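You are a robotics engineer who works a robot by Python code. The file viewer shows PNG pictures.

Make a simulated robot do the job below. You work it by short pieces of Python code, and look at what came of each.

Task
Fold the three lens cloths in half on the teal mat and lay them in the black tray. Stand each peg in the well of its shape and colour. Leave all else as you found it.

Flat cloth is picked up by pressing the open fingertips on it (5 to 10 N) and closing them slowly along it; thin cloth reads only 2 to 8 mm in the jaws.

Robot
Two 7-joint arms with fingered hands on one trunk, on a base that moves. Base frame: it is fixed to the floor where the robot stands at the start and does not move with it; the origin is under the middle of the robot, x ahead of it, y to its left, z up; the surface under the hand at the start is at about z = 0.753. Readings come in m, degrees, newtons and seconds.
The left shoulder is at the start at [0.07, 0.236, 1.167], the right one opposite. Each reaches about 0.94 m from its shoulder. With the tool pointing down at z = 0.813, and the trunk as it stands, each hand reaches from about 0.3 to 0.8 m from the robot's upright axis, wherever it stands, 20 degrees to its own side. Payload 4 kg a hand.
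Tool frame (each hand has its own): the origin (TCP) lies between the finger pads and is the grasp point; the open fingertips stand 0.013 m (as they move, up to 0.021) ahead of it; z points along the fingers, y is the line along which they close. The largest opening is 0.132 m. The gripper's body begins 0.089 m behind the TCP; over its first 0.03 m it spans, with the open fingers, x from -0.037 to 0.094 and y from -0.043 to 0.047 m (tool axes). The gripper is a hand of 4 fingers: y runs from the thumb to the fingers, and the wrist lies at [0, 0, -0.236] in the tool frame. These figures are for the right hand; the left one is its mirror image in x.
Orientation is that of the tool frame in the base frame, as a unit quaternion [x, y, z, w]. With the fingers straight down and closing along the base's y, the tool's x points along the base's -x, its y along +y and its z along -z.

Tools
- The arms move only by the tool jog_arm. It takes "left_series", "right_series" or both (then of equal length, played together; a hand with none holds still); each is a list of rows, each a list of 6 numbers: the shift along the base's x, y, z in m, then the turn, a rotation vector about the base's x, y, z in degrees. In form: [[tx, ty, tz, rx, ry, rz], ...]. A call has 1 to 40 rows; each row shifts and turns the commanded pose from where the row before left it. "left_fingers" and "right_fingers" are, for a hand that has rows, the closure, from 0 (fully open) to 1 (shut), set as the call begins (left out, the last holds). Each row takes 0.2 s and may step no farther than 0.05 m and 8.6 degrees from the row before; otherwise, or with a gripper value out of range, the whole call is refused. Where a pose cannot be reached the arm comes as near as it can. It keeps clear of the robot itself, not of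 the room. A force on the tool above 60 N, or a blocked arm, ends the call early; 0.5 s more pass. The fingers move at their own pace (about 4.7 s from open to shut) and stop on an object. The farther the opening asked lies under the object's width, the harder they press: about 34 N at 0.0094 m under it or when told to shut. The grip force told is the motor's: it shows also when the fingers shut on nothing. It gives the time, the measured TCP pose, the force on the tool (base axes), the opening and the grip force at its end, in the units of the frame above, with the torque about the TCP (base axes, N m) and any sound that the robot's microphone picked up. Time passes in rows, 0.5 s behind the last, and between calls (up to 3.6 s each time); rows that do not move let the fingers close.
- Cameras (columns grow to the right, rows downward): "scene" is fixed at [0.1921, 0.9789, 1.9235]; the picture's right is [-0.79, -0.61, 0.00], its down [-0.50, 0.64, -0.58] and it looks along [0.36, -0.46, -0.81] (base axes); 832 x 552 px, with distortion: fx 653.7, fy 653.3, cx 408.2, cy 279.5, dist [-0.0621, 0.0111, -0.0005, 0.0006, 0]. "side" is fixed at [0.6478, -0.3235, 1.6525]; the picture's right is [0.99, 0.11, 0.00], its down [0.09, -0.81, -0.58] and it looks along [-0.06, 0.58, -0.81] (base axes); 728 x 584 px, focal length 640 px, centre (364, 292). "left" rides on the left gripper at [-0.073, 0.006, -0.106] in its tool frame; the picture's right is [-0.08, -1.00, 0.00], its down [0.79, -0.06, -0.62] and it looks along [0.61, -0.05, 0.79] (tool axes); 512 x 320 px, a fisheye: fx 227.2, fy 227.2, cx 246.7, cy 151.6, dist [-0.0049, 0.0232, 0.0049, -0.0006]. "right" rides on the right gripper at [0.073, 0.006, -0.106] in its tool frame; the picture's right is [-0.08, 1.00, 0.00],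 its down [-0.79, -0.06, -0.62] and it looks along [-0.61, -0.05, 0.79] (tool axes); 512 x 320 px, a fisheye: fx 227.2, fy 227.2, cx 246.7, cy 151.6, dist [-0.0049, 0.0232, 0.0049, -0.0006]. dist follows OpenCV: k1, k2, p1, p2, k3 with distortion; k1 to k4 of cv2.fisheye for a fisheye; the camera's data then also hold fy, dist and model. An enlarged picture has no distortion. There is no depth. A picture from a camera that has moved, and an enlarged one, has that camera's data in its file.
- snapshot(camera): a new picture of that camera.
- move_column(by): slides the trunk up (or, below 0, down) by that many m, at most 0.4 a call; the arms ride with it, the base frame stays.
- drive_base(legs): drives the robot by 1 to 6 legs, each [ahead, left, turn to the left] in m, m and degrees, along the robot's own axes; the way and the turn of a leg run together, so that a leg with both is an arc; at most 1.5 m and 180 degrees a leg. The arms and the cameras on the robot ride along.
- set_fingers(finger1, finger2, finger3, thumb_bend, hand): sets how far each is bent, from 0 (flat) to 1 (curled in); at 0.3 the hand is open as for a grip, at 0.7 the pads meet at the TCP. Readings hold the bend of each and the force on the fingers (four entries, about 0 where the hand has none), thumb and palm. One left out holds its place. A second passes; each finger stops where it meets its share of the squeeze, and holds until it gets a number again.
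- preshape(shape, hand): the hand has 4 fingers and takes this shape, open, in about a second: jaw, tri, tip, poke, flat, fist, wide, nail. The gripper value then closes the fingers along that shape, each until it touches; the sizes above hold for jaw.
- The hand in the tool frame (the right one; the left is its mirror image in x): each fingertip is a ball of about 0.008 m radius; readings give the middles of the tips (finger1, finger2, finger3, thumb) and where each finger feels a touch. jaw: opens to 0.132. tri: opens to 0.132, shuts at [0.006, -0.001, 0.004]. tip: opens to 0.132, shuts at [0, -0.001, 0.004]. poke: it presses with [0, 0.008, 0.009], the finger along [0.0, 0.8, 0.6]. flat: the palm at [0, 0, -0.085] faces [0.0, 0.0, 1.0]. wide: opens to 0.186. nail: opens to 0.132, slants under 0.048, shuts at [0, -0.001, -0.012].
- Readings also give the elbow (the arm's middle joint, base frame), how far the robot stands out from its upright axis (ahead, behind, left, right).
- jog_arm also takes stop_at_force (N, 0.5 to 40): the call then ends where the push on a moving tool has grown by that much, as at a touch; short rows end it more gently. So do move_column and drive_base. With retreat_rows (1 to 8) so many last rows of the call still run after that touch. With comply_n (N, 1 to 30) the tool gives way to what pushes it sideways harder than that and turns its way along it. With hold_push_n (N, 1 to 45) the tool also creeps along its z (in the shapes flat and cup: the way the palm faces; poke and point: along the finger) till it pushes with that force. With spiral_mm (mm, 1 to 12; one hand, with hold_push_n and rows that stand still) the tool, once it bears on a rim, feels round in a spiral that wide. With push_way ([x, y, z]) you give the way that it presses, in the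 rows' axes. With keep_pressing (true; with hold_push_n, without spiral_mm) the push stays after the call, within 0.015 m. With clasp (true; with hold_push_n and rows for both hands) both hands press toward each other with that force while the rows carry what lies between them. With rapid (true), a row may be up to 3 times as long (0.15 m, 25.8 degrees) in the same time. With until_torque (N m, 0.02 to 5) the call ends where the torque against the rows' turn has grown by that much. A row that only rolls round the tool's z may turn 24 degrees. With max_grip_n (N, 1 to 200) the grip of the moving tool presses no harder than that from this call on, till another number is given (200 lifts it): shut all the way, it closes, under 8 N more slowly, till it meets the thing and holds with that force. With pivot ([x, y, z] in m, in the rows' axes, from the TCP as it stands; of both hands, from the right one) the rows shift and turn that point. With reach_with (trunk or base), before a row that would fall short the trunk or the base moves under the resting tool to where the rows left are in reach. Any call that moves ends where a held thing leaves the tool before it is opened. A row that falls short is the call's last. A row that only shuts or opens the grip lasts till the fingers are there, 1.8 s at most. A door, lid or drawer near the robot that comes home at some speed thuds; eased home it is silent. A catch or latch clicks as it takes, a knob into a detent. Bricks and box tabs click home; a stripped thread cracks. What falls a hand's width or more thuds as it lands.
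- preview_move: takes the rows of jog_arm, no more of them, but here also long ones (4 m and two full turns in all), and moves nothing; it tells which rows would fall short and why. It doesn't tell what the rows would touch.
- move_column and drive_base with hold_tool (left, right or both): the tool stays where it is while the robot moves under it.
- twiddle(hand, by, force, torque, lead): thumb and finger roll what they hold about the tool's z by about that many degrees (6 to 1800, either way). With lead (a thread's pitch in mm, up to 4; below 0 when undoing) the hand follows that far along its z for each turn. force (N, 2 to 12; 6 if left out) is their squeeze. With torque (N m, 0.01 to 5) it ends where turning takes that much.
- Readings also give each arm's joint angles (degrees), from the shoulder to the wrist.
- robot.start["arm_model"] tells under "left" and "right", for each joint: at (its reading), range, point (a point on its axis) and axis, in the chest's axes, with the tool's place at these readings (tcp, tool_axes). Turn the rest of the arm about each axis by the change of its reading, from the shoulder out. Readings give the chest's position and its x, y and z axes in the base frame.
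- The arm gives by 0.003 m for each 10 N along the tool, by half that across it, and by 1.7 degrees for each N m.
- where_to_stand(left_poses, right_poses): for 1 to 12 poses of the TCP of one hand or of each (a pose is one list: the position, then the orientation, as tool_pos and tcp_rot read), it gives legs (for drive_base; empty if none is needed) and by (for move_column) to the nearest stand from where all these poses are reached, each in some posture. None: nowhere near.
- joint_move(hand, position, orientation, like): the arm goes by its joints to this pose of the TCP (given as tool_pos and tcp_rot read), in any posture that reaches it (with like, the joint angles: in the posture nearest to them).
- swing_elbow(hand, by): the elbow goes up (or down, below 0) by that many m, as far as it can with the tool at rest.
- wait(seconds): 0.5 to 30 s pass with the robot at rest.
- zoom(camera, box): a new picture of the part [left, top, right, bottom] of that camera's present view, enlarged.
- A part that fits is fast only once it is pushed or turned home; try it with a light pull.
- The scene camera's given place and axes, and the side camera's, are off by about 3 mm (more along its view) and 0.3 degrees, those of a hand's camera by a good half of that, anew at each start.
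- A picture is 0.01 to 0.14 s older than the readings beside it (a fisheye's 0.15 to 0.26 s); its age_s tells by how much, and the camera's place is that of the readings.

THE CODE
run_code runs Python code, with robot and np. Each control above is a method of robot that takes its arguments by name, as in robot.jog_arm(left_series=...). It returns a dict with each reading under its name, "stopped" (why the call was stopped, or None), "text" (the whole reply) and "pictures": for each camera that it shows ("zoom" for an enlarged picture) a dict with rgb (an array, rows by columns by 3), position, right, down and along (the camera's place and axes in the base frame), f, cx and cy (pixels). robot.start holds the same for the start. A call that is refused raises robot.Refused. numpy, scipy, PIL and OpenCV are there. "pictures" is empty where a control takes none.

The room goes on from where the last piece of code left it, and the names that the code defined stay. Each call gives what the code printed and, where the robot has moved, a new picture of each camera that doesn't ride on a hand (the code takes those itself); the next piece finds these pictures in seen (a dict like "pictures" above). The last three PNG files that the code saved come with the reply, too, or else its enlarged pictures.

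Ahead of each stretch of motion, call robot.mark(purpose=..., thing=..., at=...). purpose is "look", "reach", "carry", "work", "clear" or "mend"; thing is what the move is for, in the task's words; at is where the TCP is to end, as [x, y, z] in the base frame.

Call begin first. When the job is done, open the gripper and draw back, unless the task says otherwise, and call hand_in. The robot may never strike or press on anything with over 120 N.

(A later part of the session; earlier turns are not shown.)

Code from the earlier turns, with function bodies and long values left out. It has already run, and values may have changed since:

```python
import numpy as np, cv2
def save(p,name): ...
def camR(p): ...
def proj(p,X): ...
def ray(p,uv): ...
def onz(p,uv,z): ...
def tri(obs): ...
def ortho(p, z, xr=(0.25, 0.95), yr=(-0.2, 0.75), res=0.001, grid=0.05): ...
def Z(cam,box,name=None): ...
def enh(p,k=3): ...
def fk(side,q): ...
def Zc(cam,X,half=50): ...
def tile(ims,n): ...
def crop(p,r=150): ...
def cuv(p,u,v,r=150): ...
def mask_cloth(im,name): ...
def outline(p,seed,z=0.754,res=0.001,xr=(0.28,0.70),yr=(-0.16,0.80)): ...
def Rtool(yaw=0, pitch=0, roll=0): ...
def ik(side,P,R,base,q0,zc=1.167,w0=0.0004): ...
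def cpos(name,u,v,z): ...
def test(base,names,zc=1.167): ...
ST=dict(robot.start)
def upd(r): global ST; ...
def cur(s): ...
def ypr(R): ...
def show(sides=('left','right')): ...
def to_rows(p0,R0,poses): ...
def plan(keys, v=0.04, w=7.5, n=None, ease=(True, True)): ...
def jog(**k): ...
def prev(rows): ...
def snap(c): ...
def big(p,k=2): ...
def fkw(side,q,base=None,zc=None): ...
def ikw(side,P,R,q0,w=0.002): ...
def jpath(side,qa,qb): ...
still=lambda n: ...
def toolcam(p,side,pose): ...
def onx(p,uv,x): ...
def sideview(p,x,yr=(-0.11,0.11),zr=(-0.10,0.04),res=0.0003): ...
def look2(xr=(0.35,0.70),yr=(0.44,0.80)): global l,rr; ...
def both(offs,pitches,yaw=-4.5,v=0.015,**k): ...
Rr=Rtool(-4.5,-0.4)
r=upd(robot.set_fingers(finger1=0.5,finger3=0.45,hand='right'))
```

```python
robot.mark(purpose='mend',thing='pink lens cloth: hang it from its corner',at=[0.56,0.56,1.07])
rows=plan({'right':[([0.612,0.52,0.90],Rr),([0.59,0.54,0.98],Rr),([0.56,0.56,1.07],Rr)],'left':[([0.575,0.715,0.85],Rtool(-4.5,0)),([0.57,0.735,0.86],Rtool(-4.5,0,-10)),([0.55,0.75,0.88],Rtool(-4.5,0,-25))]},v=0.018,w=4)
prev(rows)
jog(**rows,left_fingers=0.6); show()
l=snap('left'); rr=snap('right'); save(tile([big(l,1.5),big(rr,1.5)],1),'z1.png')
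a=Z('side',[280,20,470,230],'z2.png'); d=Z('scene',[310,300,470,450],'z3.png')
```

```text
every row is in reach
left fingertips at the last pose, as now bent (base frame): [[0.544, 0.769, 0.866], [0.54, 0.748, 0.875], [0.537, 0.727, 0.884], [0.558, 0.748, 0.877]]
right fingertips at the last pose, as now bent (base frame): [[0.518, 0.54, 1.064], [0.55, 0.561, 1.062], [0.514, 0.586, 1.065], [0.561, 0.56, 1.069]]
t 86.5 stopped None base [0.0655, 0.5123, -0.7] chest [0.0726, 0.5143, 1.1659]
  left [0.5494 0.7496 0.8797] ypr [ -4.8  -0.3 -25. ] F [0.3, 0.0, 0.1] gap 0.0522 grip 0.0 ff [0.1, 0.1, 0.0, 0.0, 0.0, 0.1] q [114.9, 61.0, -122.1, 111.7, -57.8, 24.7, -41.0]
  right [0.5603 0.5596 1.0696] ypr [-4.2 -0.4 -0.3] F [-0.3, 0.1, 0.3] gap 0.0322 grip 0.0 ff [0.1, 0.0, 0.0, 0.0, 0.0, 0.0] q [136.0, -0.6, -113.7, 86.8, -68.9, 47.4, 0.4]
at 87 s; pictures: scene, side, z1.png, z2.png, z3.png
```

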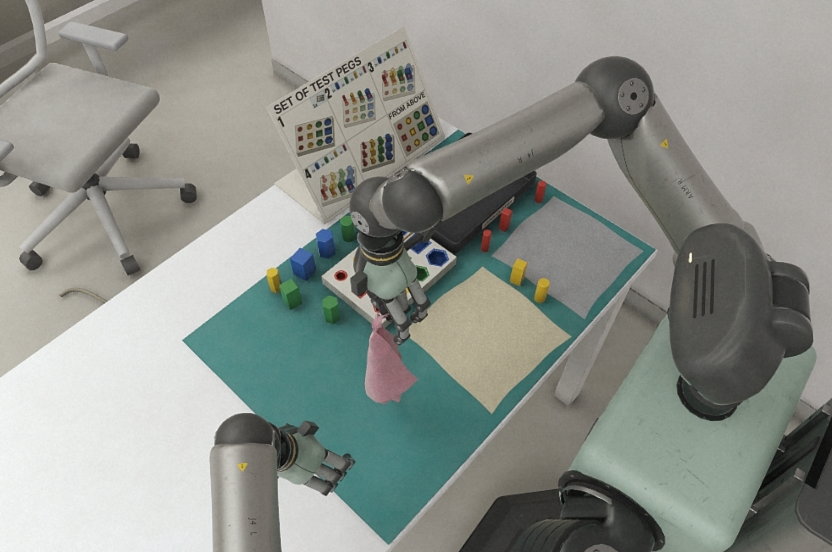

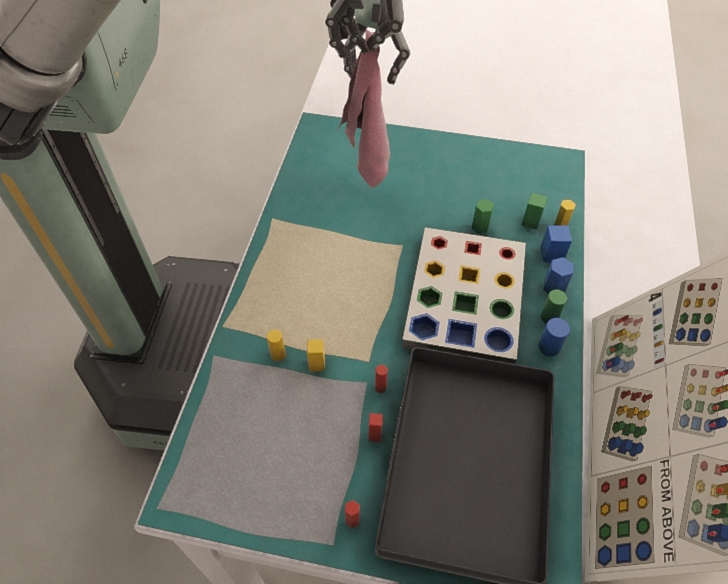

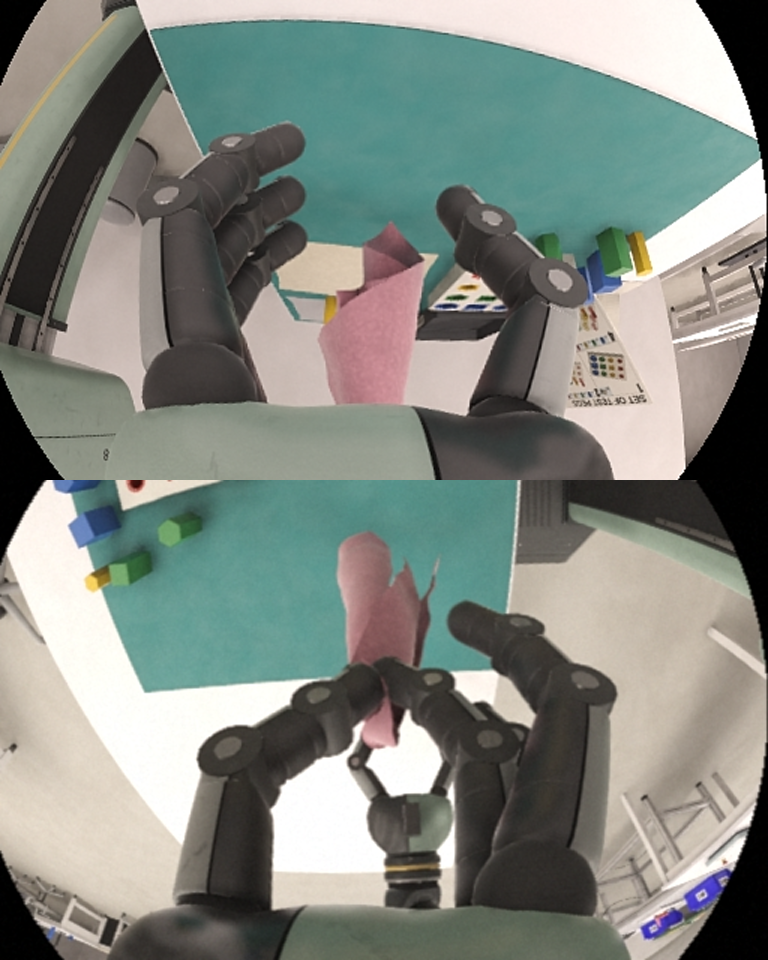

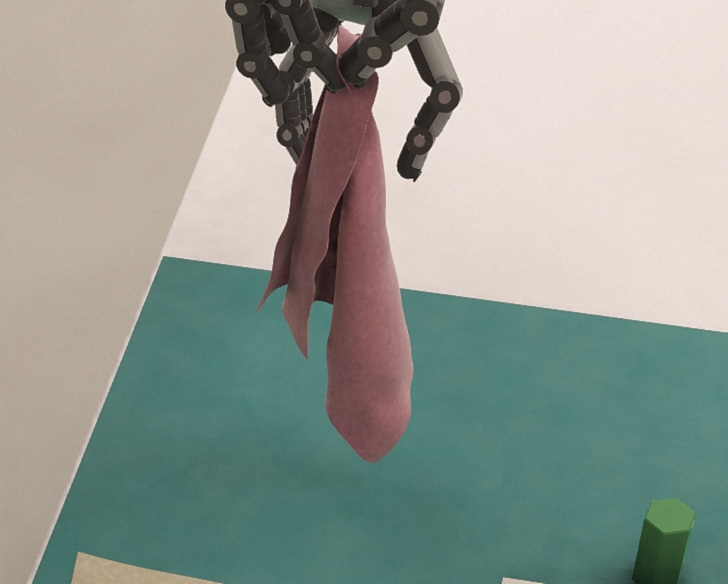

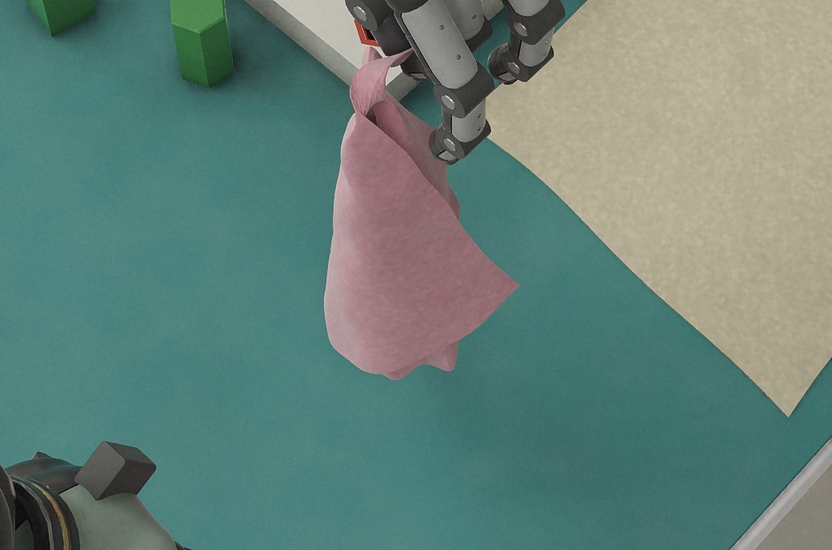

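```python
P,_=cur('right')
for n,obs in {'A':[(a,(259,309)),(d,(518,286)),(rr,(438/1.5,(559-480)/1.5))],'B':[(a,(306,358)),(d,(452,370)),(rr,(406/1.5,(560-480)/1.5))],'C':[(a,(373,462)),(d,(397,379)),(l,(391/1.5,223/1.5))]}.items():
    X,e=tri(obs); print(n,X,e,np.linalg.norm(X-P))
b=Z('right',[205,20,325,190],'z1.png'); c4=Z('left',[190,130,310,280],'z2.png'); e4=Z('scene',[358,305,408,345],'z3.png')
```

```text
A [0.5011 0.5555 0.8951] [0.0018 0.0039 0.0037] 0.184275576744765
B [0.5232 0.5794 0.8269] [0.0074 0.0063 0.0055] 0.24629150688251936
C [0.566  0.5653 0.7691] [0.0148 0.0191 0.0171] 0.30058926523321494
at 88 s; pictures: z1.png, z2.png, z3.png
```

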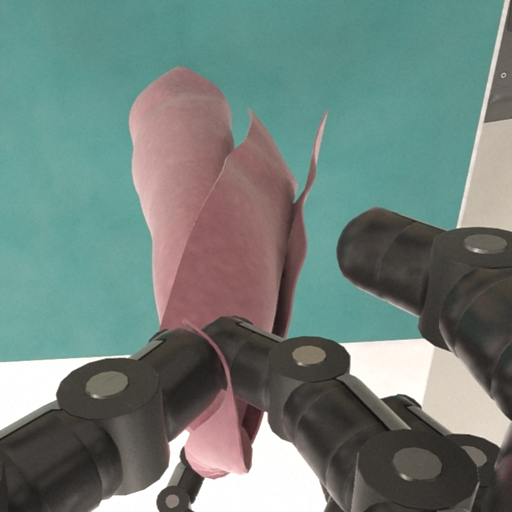

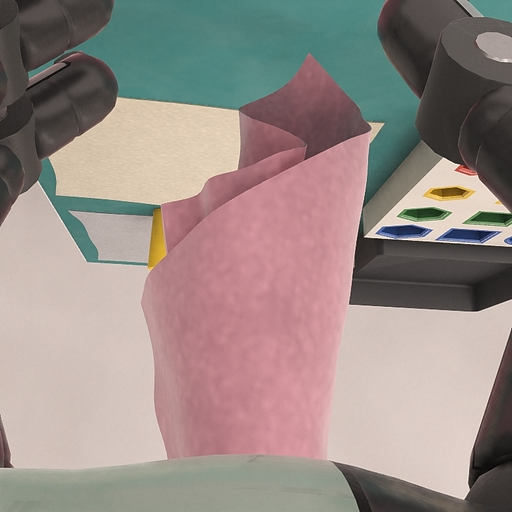

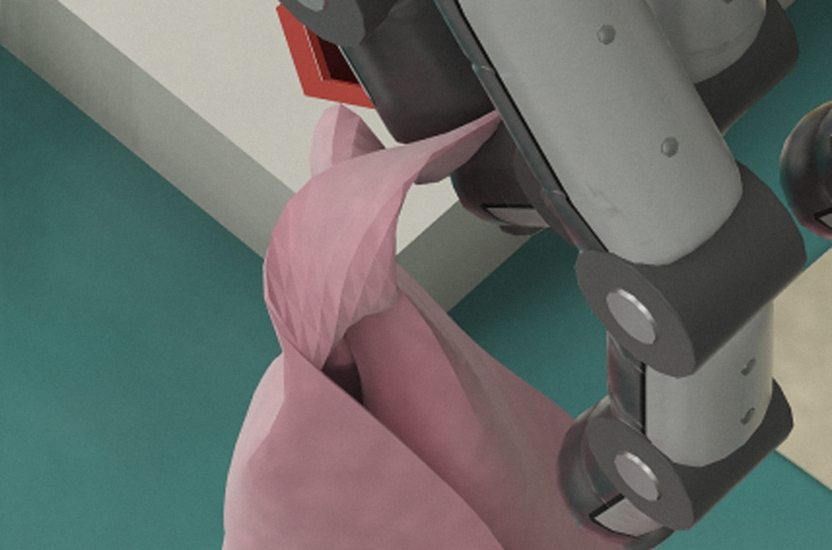

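```python
robot.mark(purpose='mend',thing='pink lens cloth: turn a second corner to the left hand',at=[0.55,0.55,1.08])
rows=plan({'right':[([0.55,0.55,1.08],Rtool(-145,0))],'left':[([0.545,0.74,0.905],Rtool(15,0,-65))]},v=0.02,w=6)
prev(rows)
jog(**rows,left_fingers=0.7); show()
```

```text
every row is in reach
left fingertips at the last pose, as now bent (base frame): [[0.511, 0.736, 0.881], [0.512, 0.727, 0.902], [0.515, 0.717, 0.923], [0.58, 0.746, 0.903]]
right fingertips at the last pose, as now bent (base frame): [[0.57, 0.592, 1.073], [0.558, 0.556, 1.072], [0.603, 0.559, 1.075], [0.549, 0.55, 1.079]]
t 93.9 stopped None base [0.0656, 0.5123, -0.7] chest [0.0723, 0.5148, 1.1656]
  left [0.5447 0.7405 0.9039] ypr [ 15.   -0.2 -64.9] F [0.1, 0.2, 0.3] gap 0.0392 grip 0.0 ff [0.0, 0.0, 0.1, 0.1, 0.0, 0.1] q [98.8, 85.2, -121.0, 115.2, -19.2, 35.9, -32.9]
  right [0.5503 0.5502 1.0798] ypr [-145.1    0.4    0.3] F [-0.3, 0.2, -0.1] gap 0.0304 grip 0.1 ff [0.1, 0.0, 0.0, 0.1, 0.1, 0.0] q [137.2, 1.4, -112.2, 89.4, -70.4, 47.3, 141.5]
at 94 s; pictures: scene, side
```

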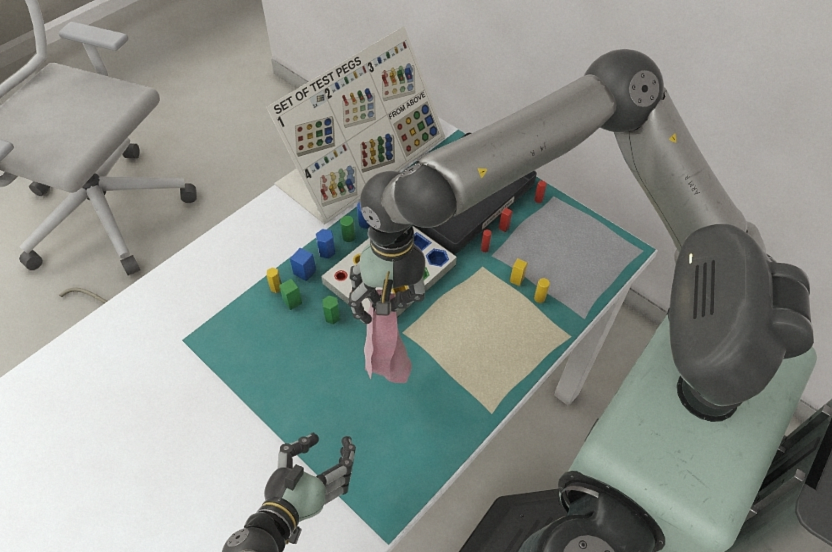

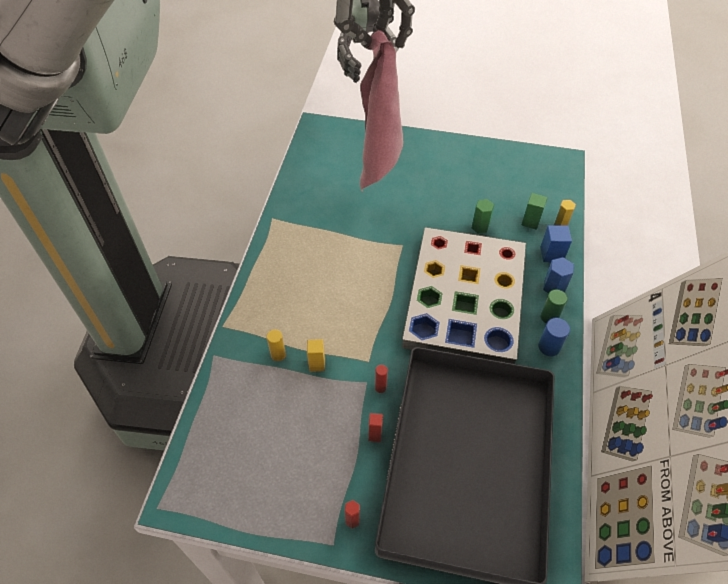

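```python
l=snap('left'); rr=snap('right'); save(tile([big(l,1.5),big(rr,1.5)],1),'z1.png')
a=Z('side',[280,20,470,230],'z2.png'); d=Z('scene',[300,300,460,450],'z3.png')
```

```text
at 96 s; pictures: z1.png, z2.png, z3.png
```

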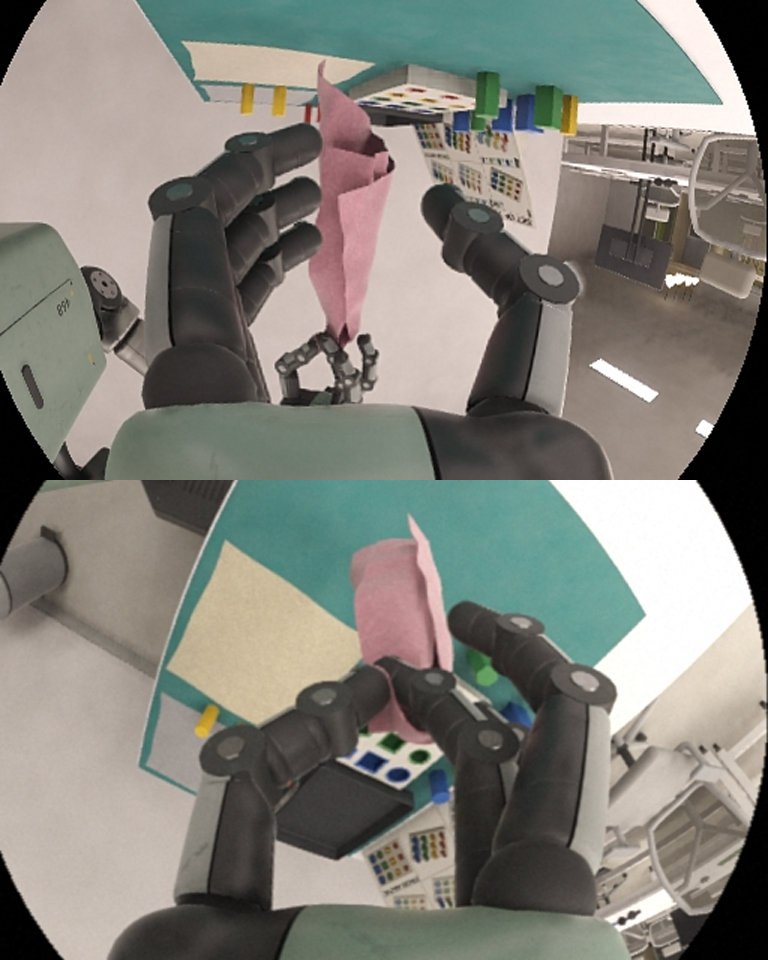

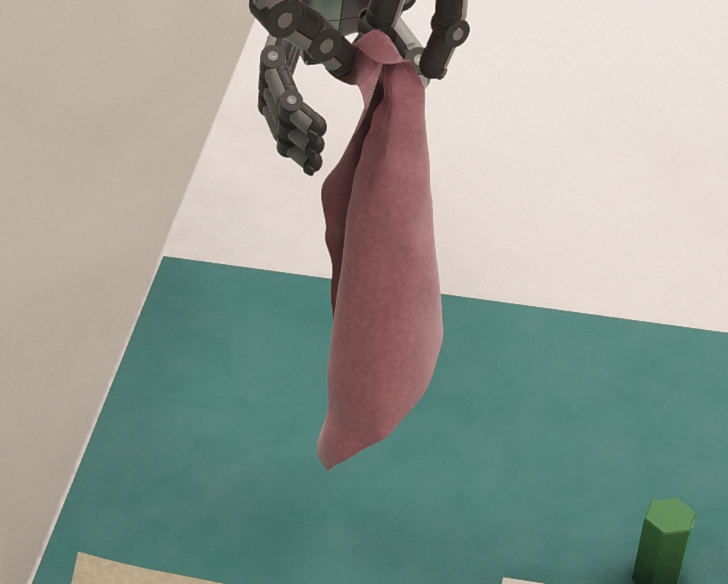

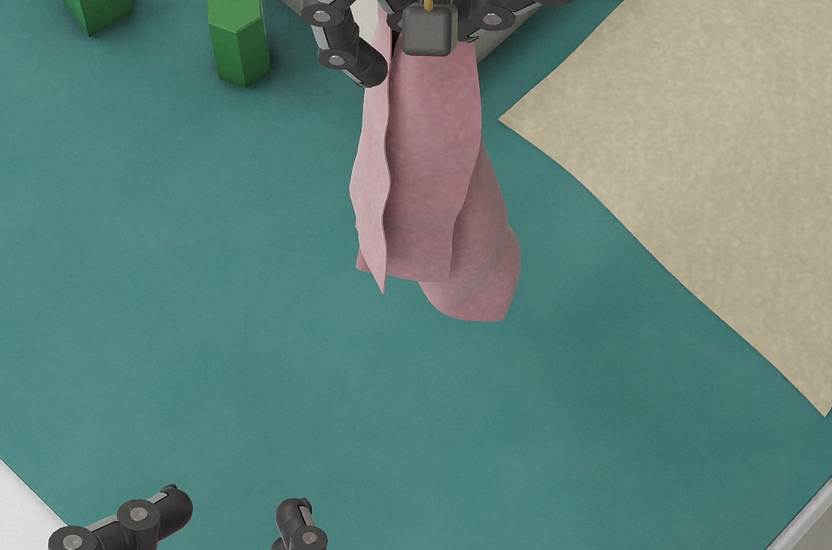

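```python
b=Z('right',[215,5,325,135],'z1.png'); c4=Z('left',[185,30,285,200],'z2.png')
X,e=tri([(d,(383,293)),(l,(337/1.5,196/1.5)),(rr,(409/1.5,34/1.5))]); print(X,e)
X,e=tri([(d,(449,282)),(l,(326/1.5,148/1.5))]); print('B',X,e)
save(ortho(rr,0.90,(0.46,0.66),(0.48,0.68),0.0003,grid=0.02),'z3.png')
```

```text
[0.555  0.6095 0.9169] [0.004  0.0049 0.0059]
B [0.5495 0.577  0.8817] [0.0049 0.0049]
at 97 s; pictures: z1.png, z2.png, z3.png
```

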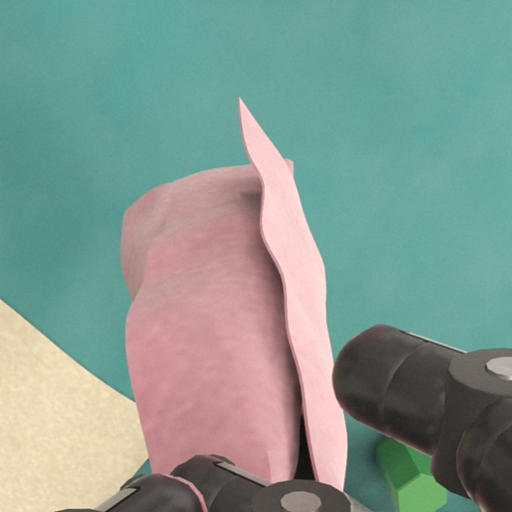

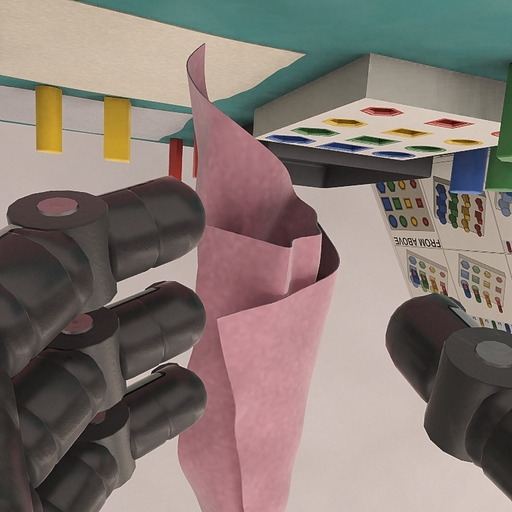

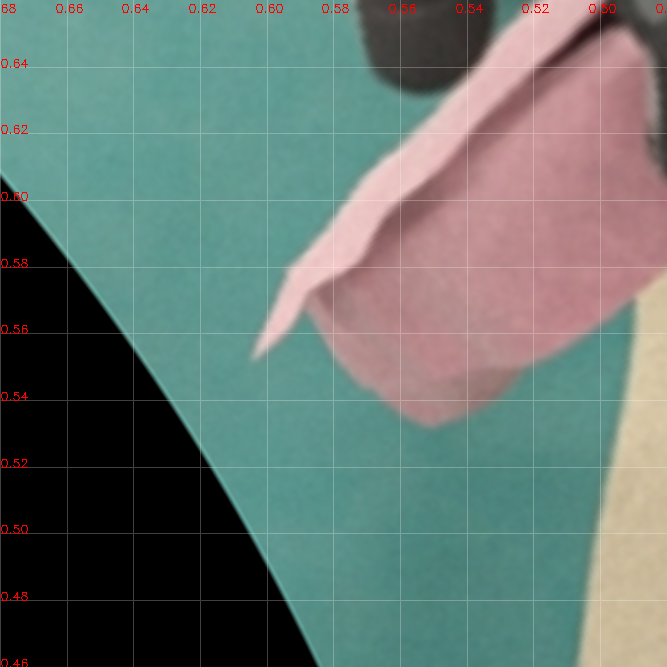

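```python
Ra=Rtool(38,0,-68); print(Ra[:,2])
tgt=np.array([0.566,0.598,0.920])
robot.mark(purpose='mend',thing='pink lens cloth: take a second corner',at=list(tgt))
rows=plan({'left':[(tgt-Ra[:,2]*0.045,Ra)]},v=0.018,w=4); prev(rows)
jog(**rows,left_fingers=0.76); show(('left',))
```

```text
[ 0.5708 -0.7306 -0.3746]
every row is in reach
left fingertips at the last pose, as now bent (base frame): [[0.517, 0.616, 0.914], [0.521, 0.61, 0.935], [0.527, 0.603, 0.957], [0.566, 0.646, 0.936]]
t 99.3 stopped None base [0.0655, 0.5123, -0.7] chest [0.0721, 0.5144, 1.1656]
  left [0.5404 0.6304 0.9373] ypr [ 38.   -0.1 -68. ] F [0.0, 0.0, 0.1] gap 0.0325 grip 0.0 ff [0.1, 0.1, 0.0, 0.0, 0.0, 0.0] q [91.0, 81.4, -119.8, 139.7, 0.0, -10.2, -19.3]
at 99 s; pictures: scene, side
```

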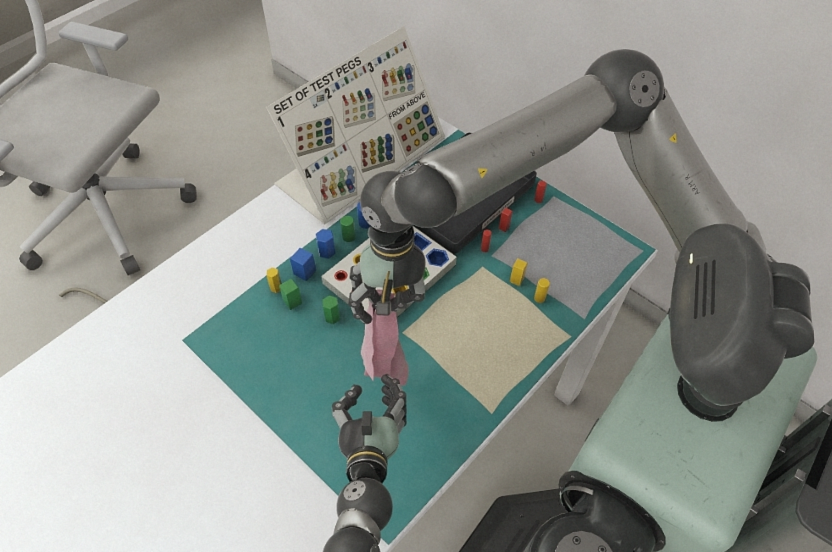

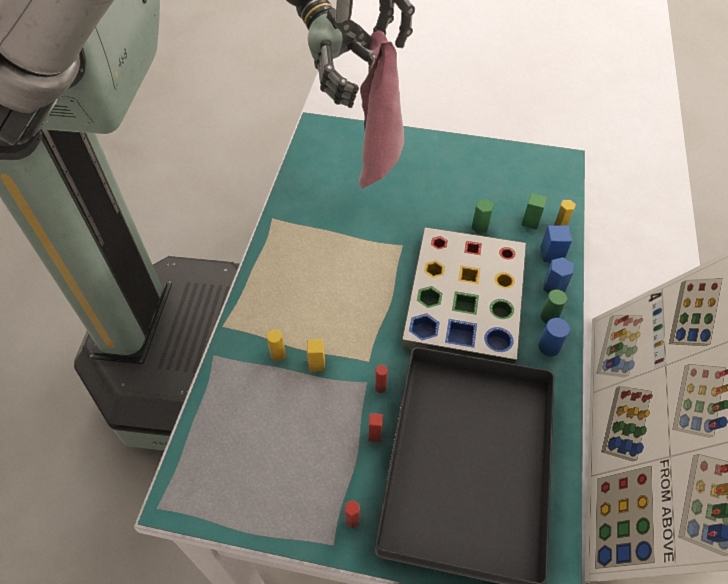

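```python
c4=Z('left',[185,60,315,190],'z1.png'); b=Z('right',[215,0,335,110],'z2.png'); d=Z('scene',[335,335,425,415],'z3.png')
for p in (c4,b,d): print(proj(p,tgt),proj(p,[0.554,0.607,0.912]),proj(p,cur('left')[0]))
```

```text
[[241.3796 185.105 ]] [[225.0662 143.4856]] [[238.5978 314.6798]]
[[259.8167 207.5652]] [[241.6592 149.0273]] [[262.7075  30.857 ]]
[[353.733  233.3769]] [[369.3367 299.7141]] [[347.0368 351.4199]]
at 99 s; pictures: z1.png, z2.png, z3.png
```

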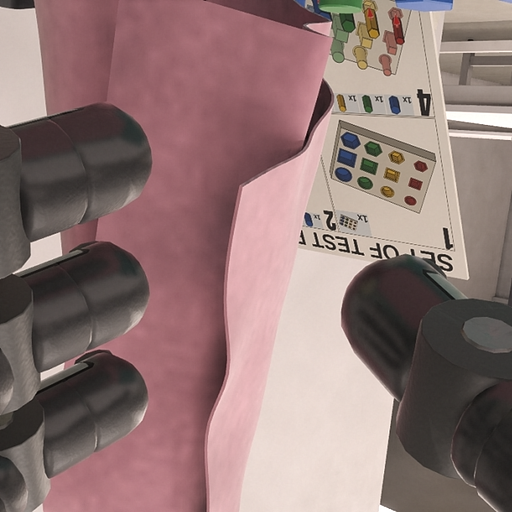

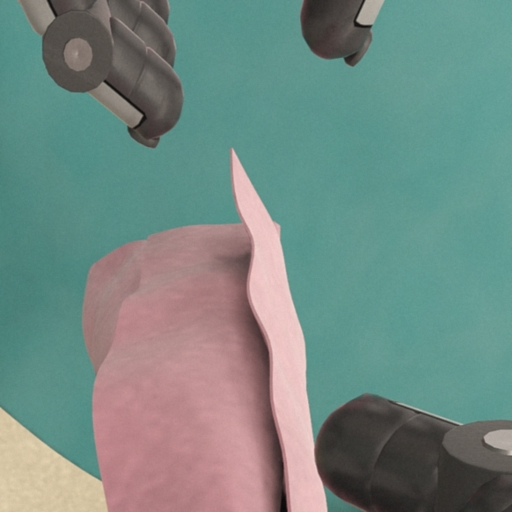

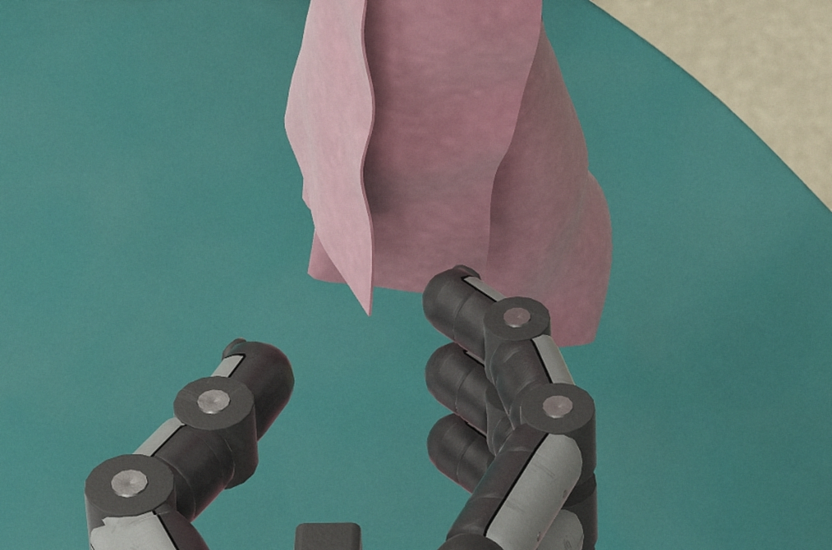

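```python
X,e=tri([(c4,(241,187)),(b,(232,148)),(d,(369,316))]); print(X,e)
X2,e=tri([(c4,(241,187)),(d,(369,316))]); print(X2,e)
Pl,Rl=cur('left'); print('corner in tool',Rl.T@(X-Pl),Rl.T@(X2-Pl))
Xc=(X+X2)/2
tgt=Xc+np.array([0.64,-0.77,0])*0.014+np.array([0,0,0.009])-Ra[:,2]*0.005+Ra[:,1]*(-0.002)
print(tgt)
jog(**plan({'left':[(tgt,Ra)]},v=0.012),left_fingers=0.8)
r=upd(robot.set_fingers(finger2=0.715,thumb_bend=0.715,hand='left')); show(('left',)); print(ST['left_fingertips'],ST['left_bend'])
c4=Z('left',[185,60,315,190],'z1.png'); b=Z('right',[215,0,335,110],'z2.png'); d=Z('scene',[335,335,425,415],'z3.png')
```

```text
[0.5514 0.6102 0.9178] [0.0036 0.0043 0.003 ]
[0.5502 0.6142 0.9188] [0.0018 0.0018]
corner in tool [-0.0096  0.0037  0.0283] [-0.0101  0.0022  0.0244]
[0.5585 0.6063 0.9292]
t 101.4 stopped None base [0.0655, 0.5123, -0.7] chest [0.0723, 0.5143, 1.1656]
  left [0.559  0.6067 0.9289] ypr [ 38.2   0.1 -68.1] F [-0.1, 0.0, 0.3] gap 0.0234 grip 0.0 ff [0.0, 0.1, 0.1, 0.1, 0.0, 0.0] q [88.8, 74.1, -119.0, 136.8, 3.2, -14.3, -18.3]
[[-0.0236, 0.0219, 0.0047], [-0.0006, 0.0079, 0.0047], [0.023, 0.0217, 0.0044], [0.0001, -0.0087, 0.0031]] [0.62, 0.7, 0.62, 0.7]
at 102 s; pictures: scene, side, z1.png, z2.png, z3.png
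```

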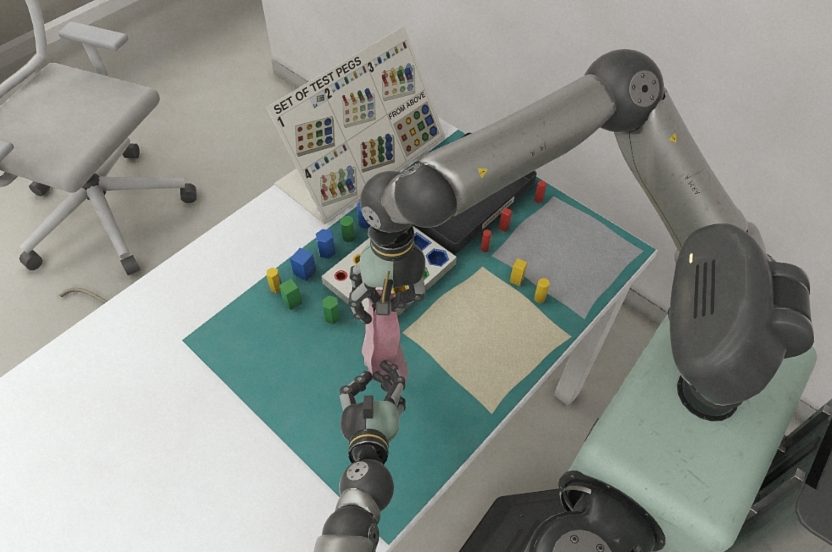

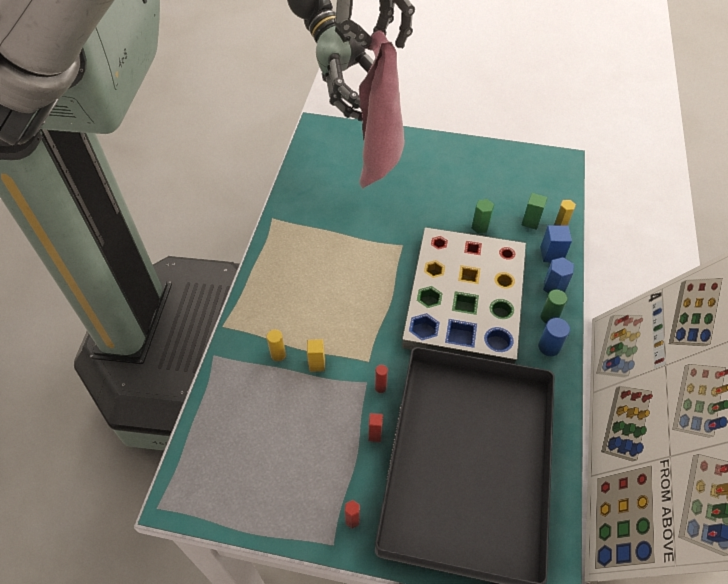

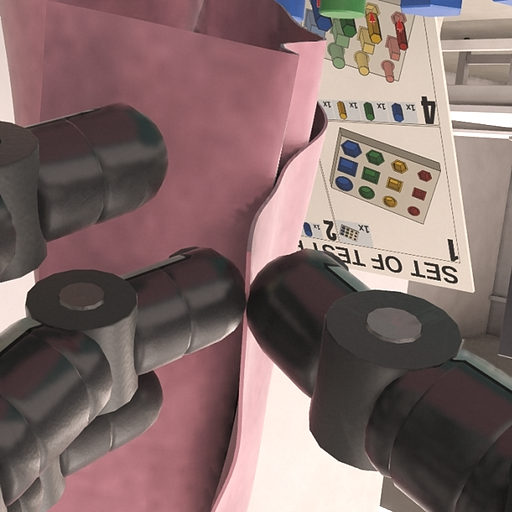

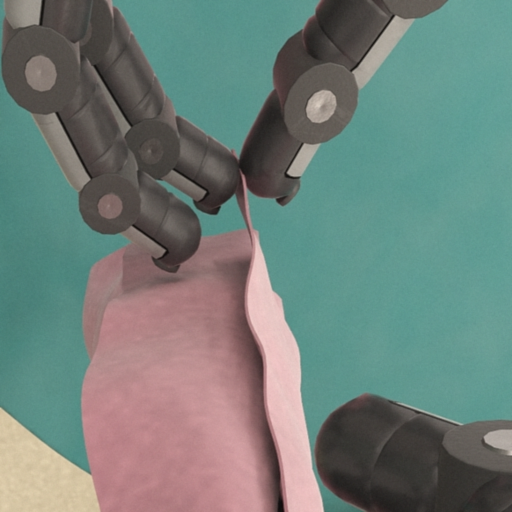

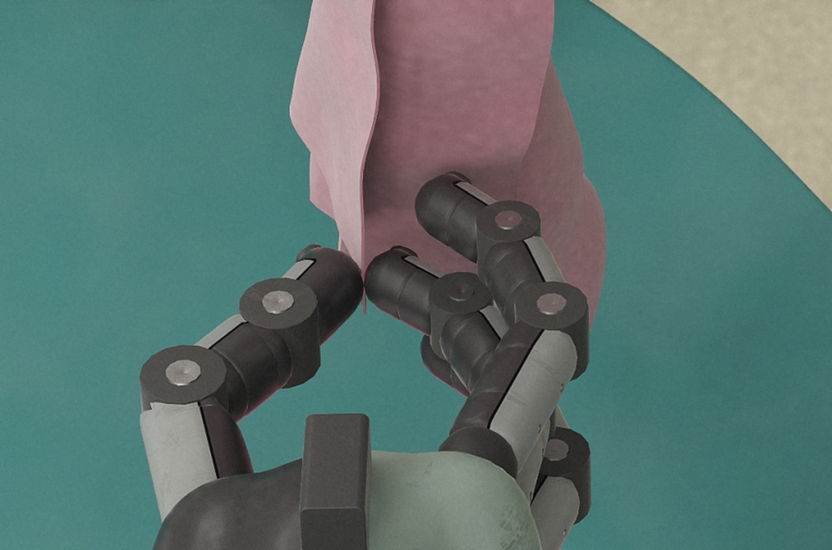

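```python
robot.mark(purpose='mend',thing='pink lens cloth: spread it between the hands',at=[0.565,0.70,1.04])
rows=plan({'right':[([0.552,0.535,1.06],Rtool(-75,0,0)),([0.55,0.52,1.04],Rtool(-5,0,0))],'left':[([0.56,0.665,0.975],Rtool(18,0,-45)),([0.565,0.70,1.04],Rtool(-5,0,-20))]},v=0.02,w=6.5)
prev(rows)
jog(**rows); show()
```

```text
every row is in reach
left fingertips at the last pose, as now bent (base frame): [[0.545, 0.722, 1.027], [0.556, 0.699, 1.035], [0.54, 0.679, 1.043], [0.573, 0.698, 1.037]]
right fingertips at the last pose, as now bent (base frame): [[0.508, 0.5, 1.034], [0.539, 0.52, 1.032], [0.503, 0.546, 1.035], [0.548, 0.519, 1.041]]
t 107.3 stopped None base [0.0655, 0.5123, -0.7] chest [0.0726, 0.5138, 1.1656]
  left [0.5649 0.7007 1.0404] ypr [ -4.9   0.1 -19.8] F [0.2, 0.1, -0.1] gap 0.0234 grip 0.2 ff [0.1, 0.1, 0.0, 0.0, 0.0, 0.0] q [129.6, 49.5, -112.6, 108.5, -71.7, 37.5, -30.8]
  right [0.5502 0.5186 1.0403] ypr [-5.1 -0.3 -0.2] F [-0.3, 0.2, -0.1] gap 0.0283 grip 0.0 ff [0.0, 0.0, 0.0, 0.0, 0.0, 0.0] q [147.0, 0.8, -130.9, 101.0, -40.0, 49.4, 16.2]
at 107 s; pictures: scene, side
```

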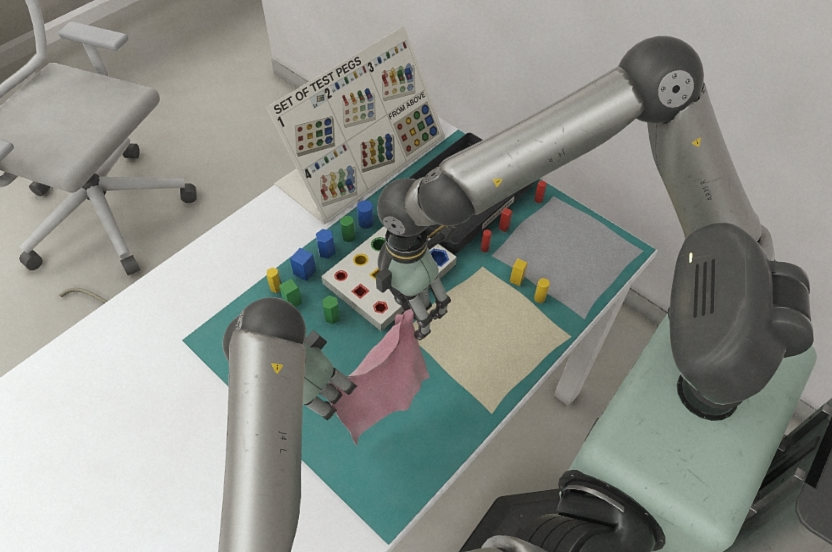

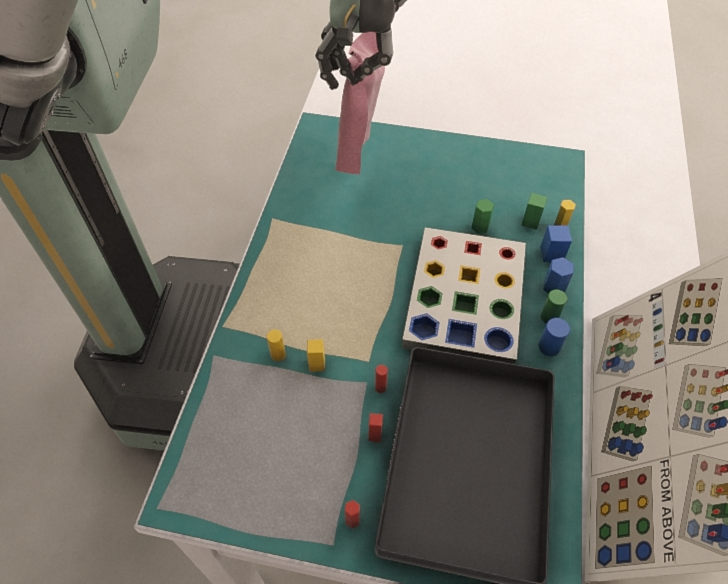

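```python
l=snap('left'); rr=snap('right'); save(tile([big(l,1.5),big(rr,1.5)],1),'z1.png')
a=Z('side',[280,0,470,210],'z2.png'); d=Z('scene',[280,300,460,470],'z3.png')
```

```text
at 110 s; pictures: z1.png, z2.png, z3.png
```

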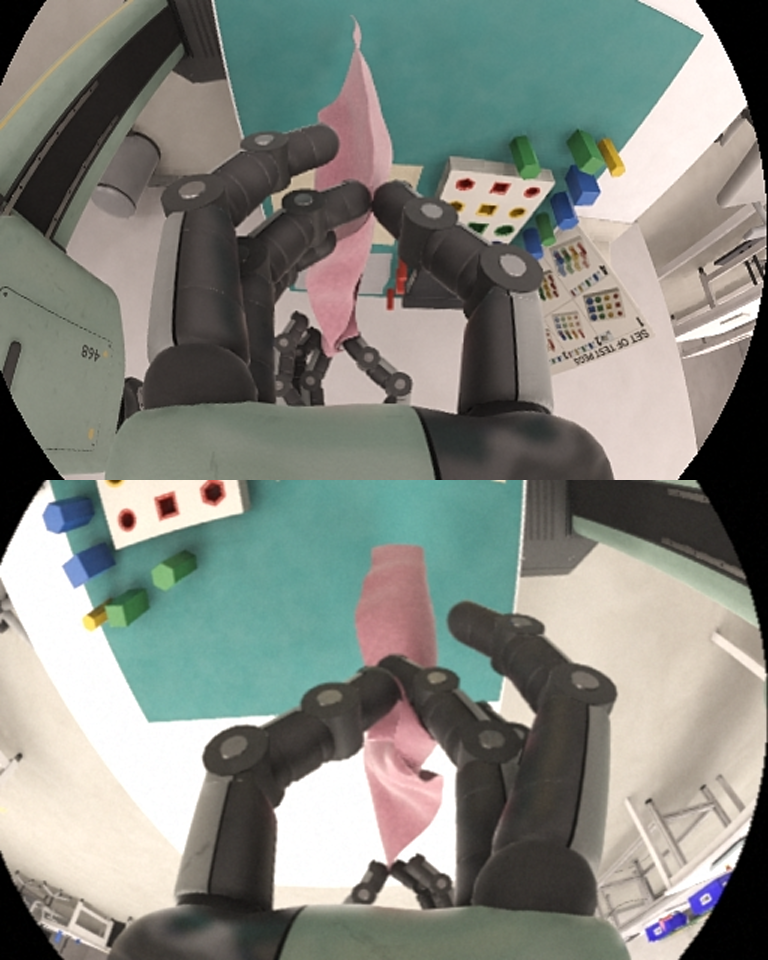

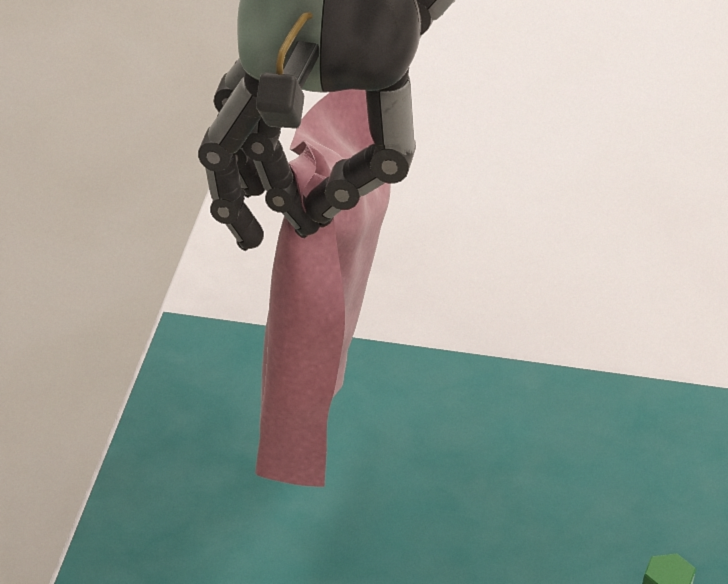

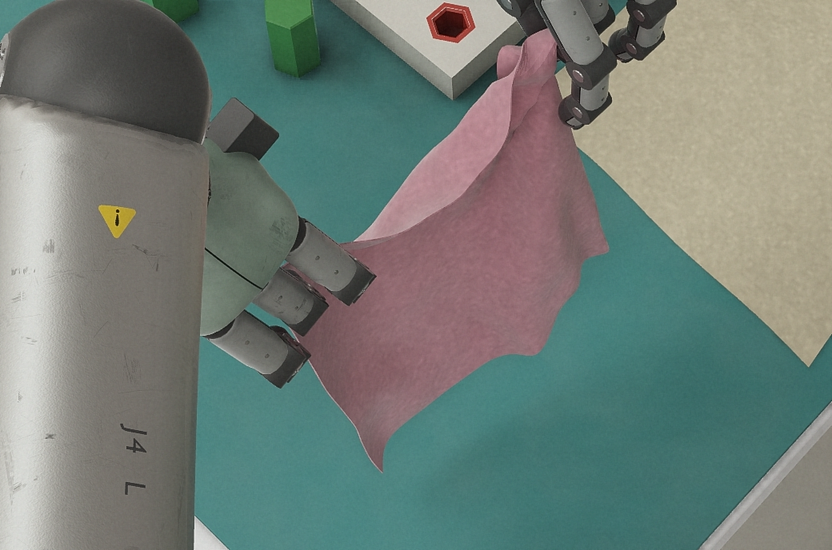

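```python
jog(**plan({'right':[([0.549,0.509,1.04],Rtool(-5,0,5))],'left':[([0.567,0.725,1.04],Rtool(-5,0,-20))]},v=0.006,w=2)); show()
l=snap('left'); rr=snap('right'); save(tile([big(l,1.5),big(rr,1.5)],1),'z1.png')
a=Z('side',[280,0,470,210],'z2.png'); d=Z('scene',[280,290,460,470],'z3.png')
```

```text
t 115.4 stopped None base [0.0655, 0.5123, -0.7] chest [0.0727, 0.5138, 1.1655]
  left [0.5669 0.7243 1.0395] ypr [ -5.5   0.1 -19.9] F [0.0, -0.8, 0.2] gap 0.0234 grip 0.0 ff [0.0, 0.0, 0.0, 0.0, 0.0, 0.0] q [130.4, 51.4, -114.2, 107.0, -73.6, 38.3, -35.7]
  right [0.5487 0.5099 1.0399] ypr [-5.3  0.1  4.9] F [-0.2, 1.4, -0.1] gap 0.0283 grip 0.1 ff [0.0, 0.0, 0.1, 0.0, 0.1, 0.0] q [144.2, 8.6, -126.9, 104.9, -43.3, 44.0, 14.5]
at 116 s; pictures: scene, side, z1.png, z2.png, z3.png
```

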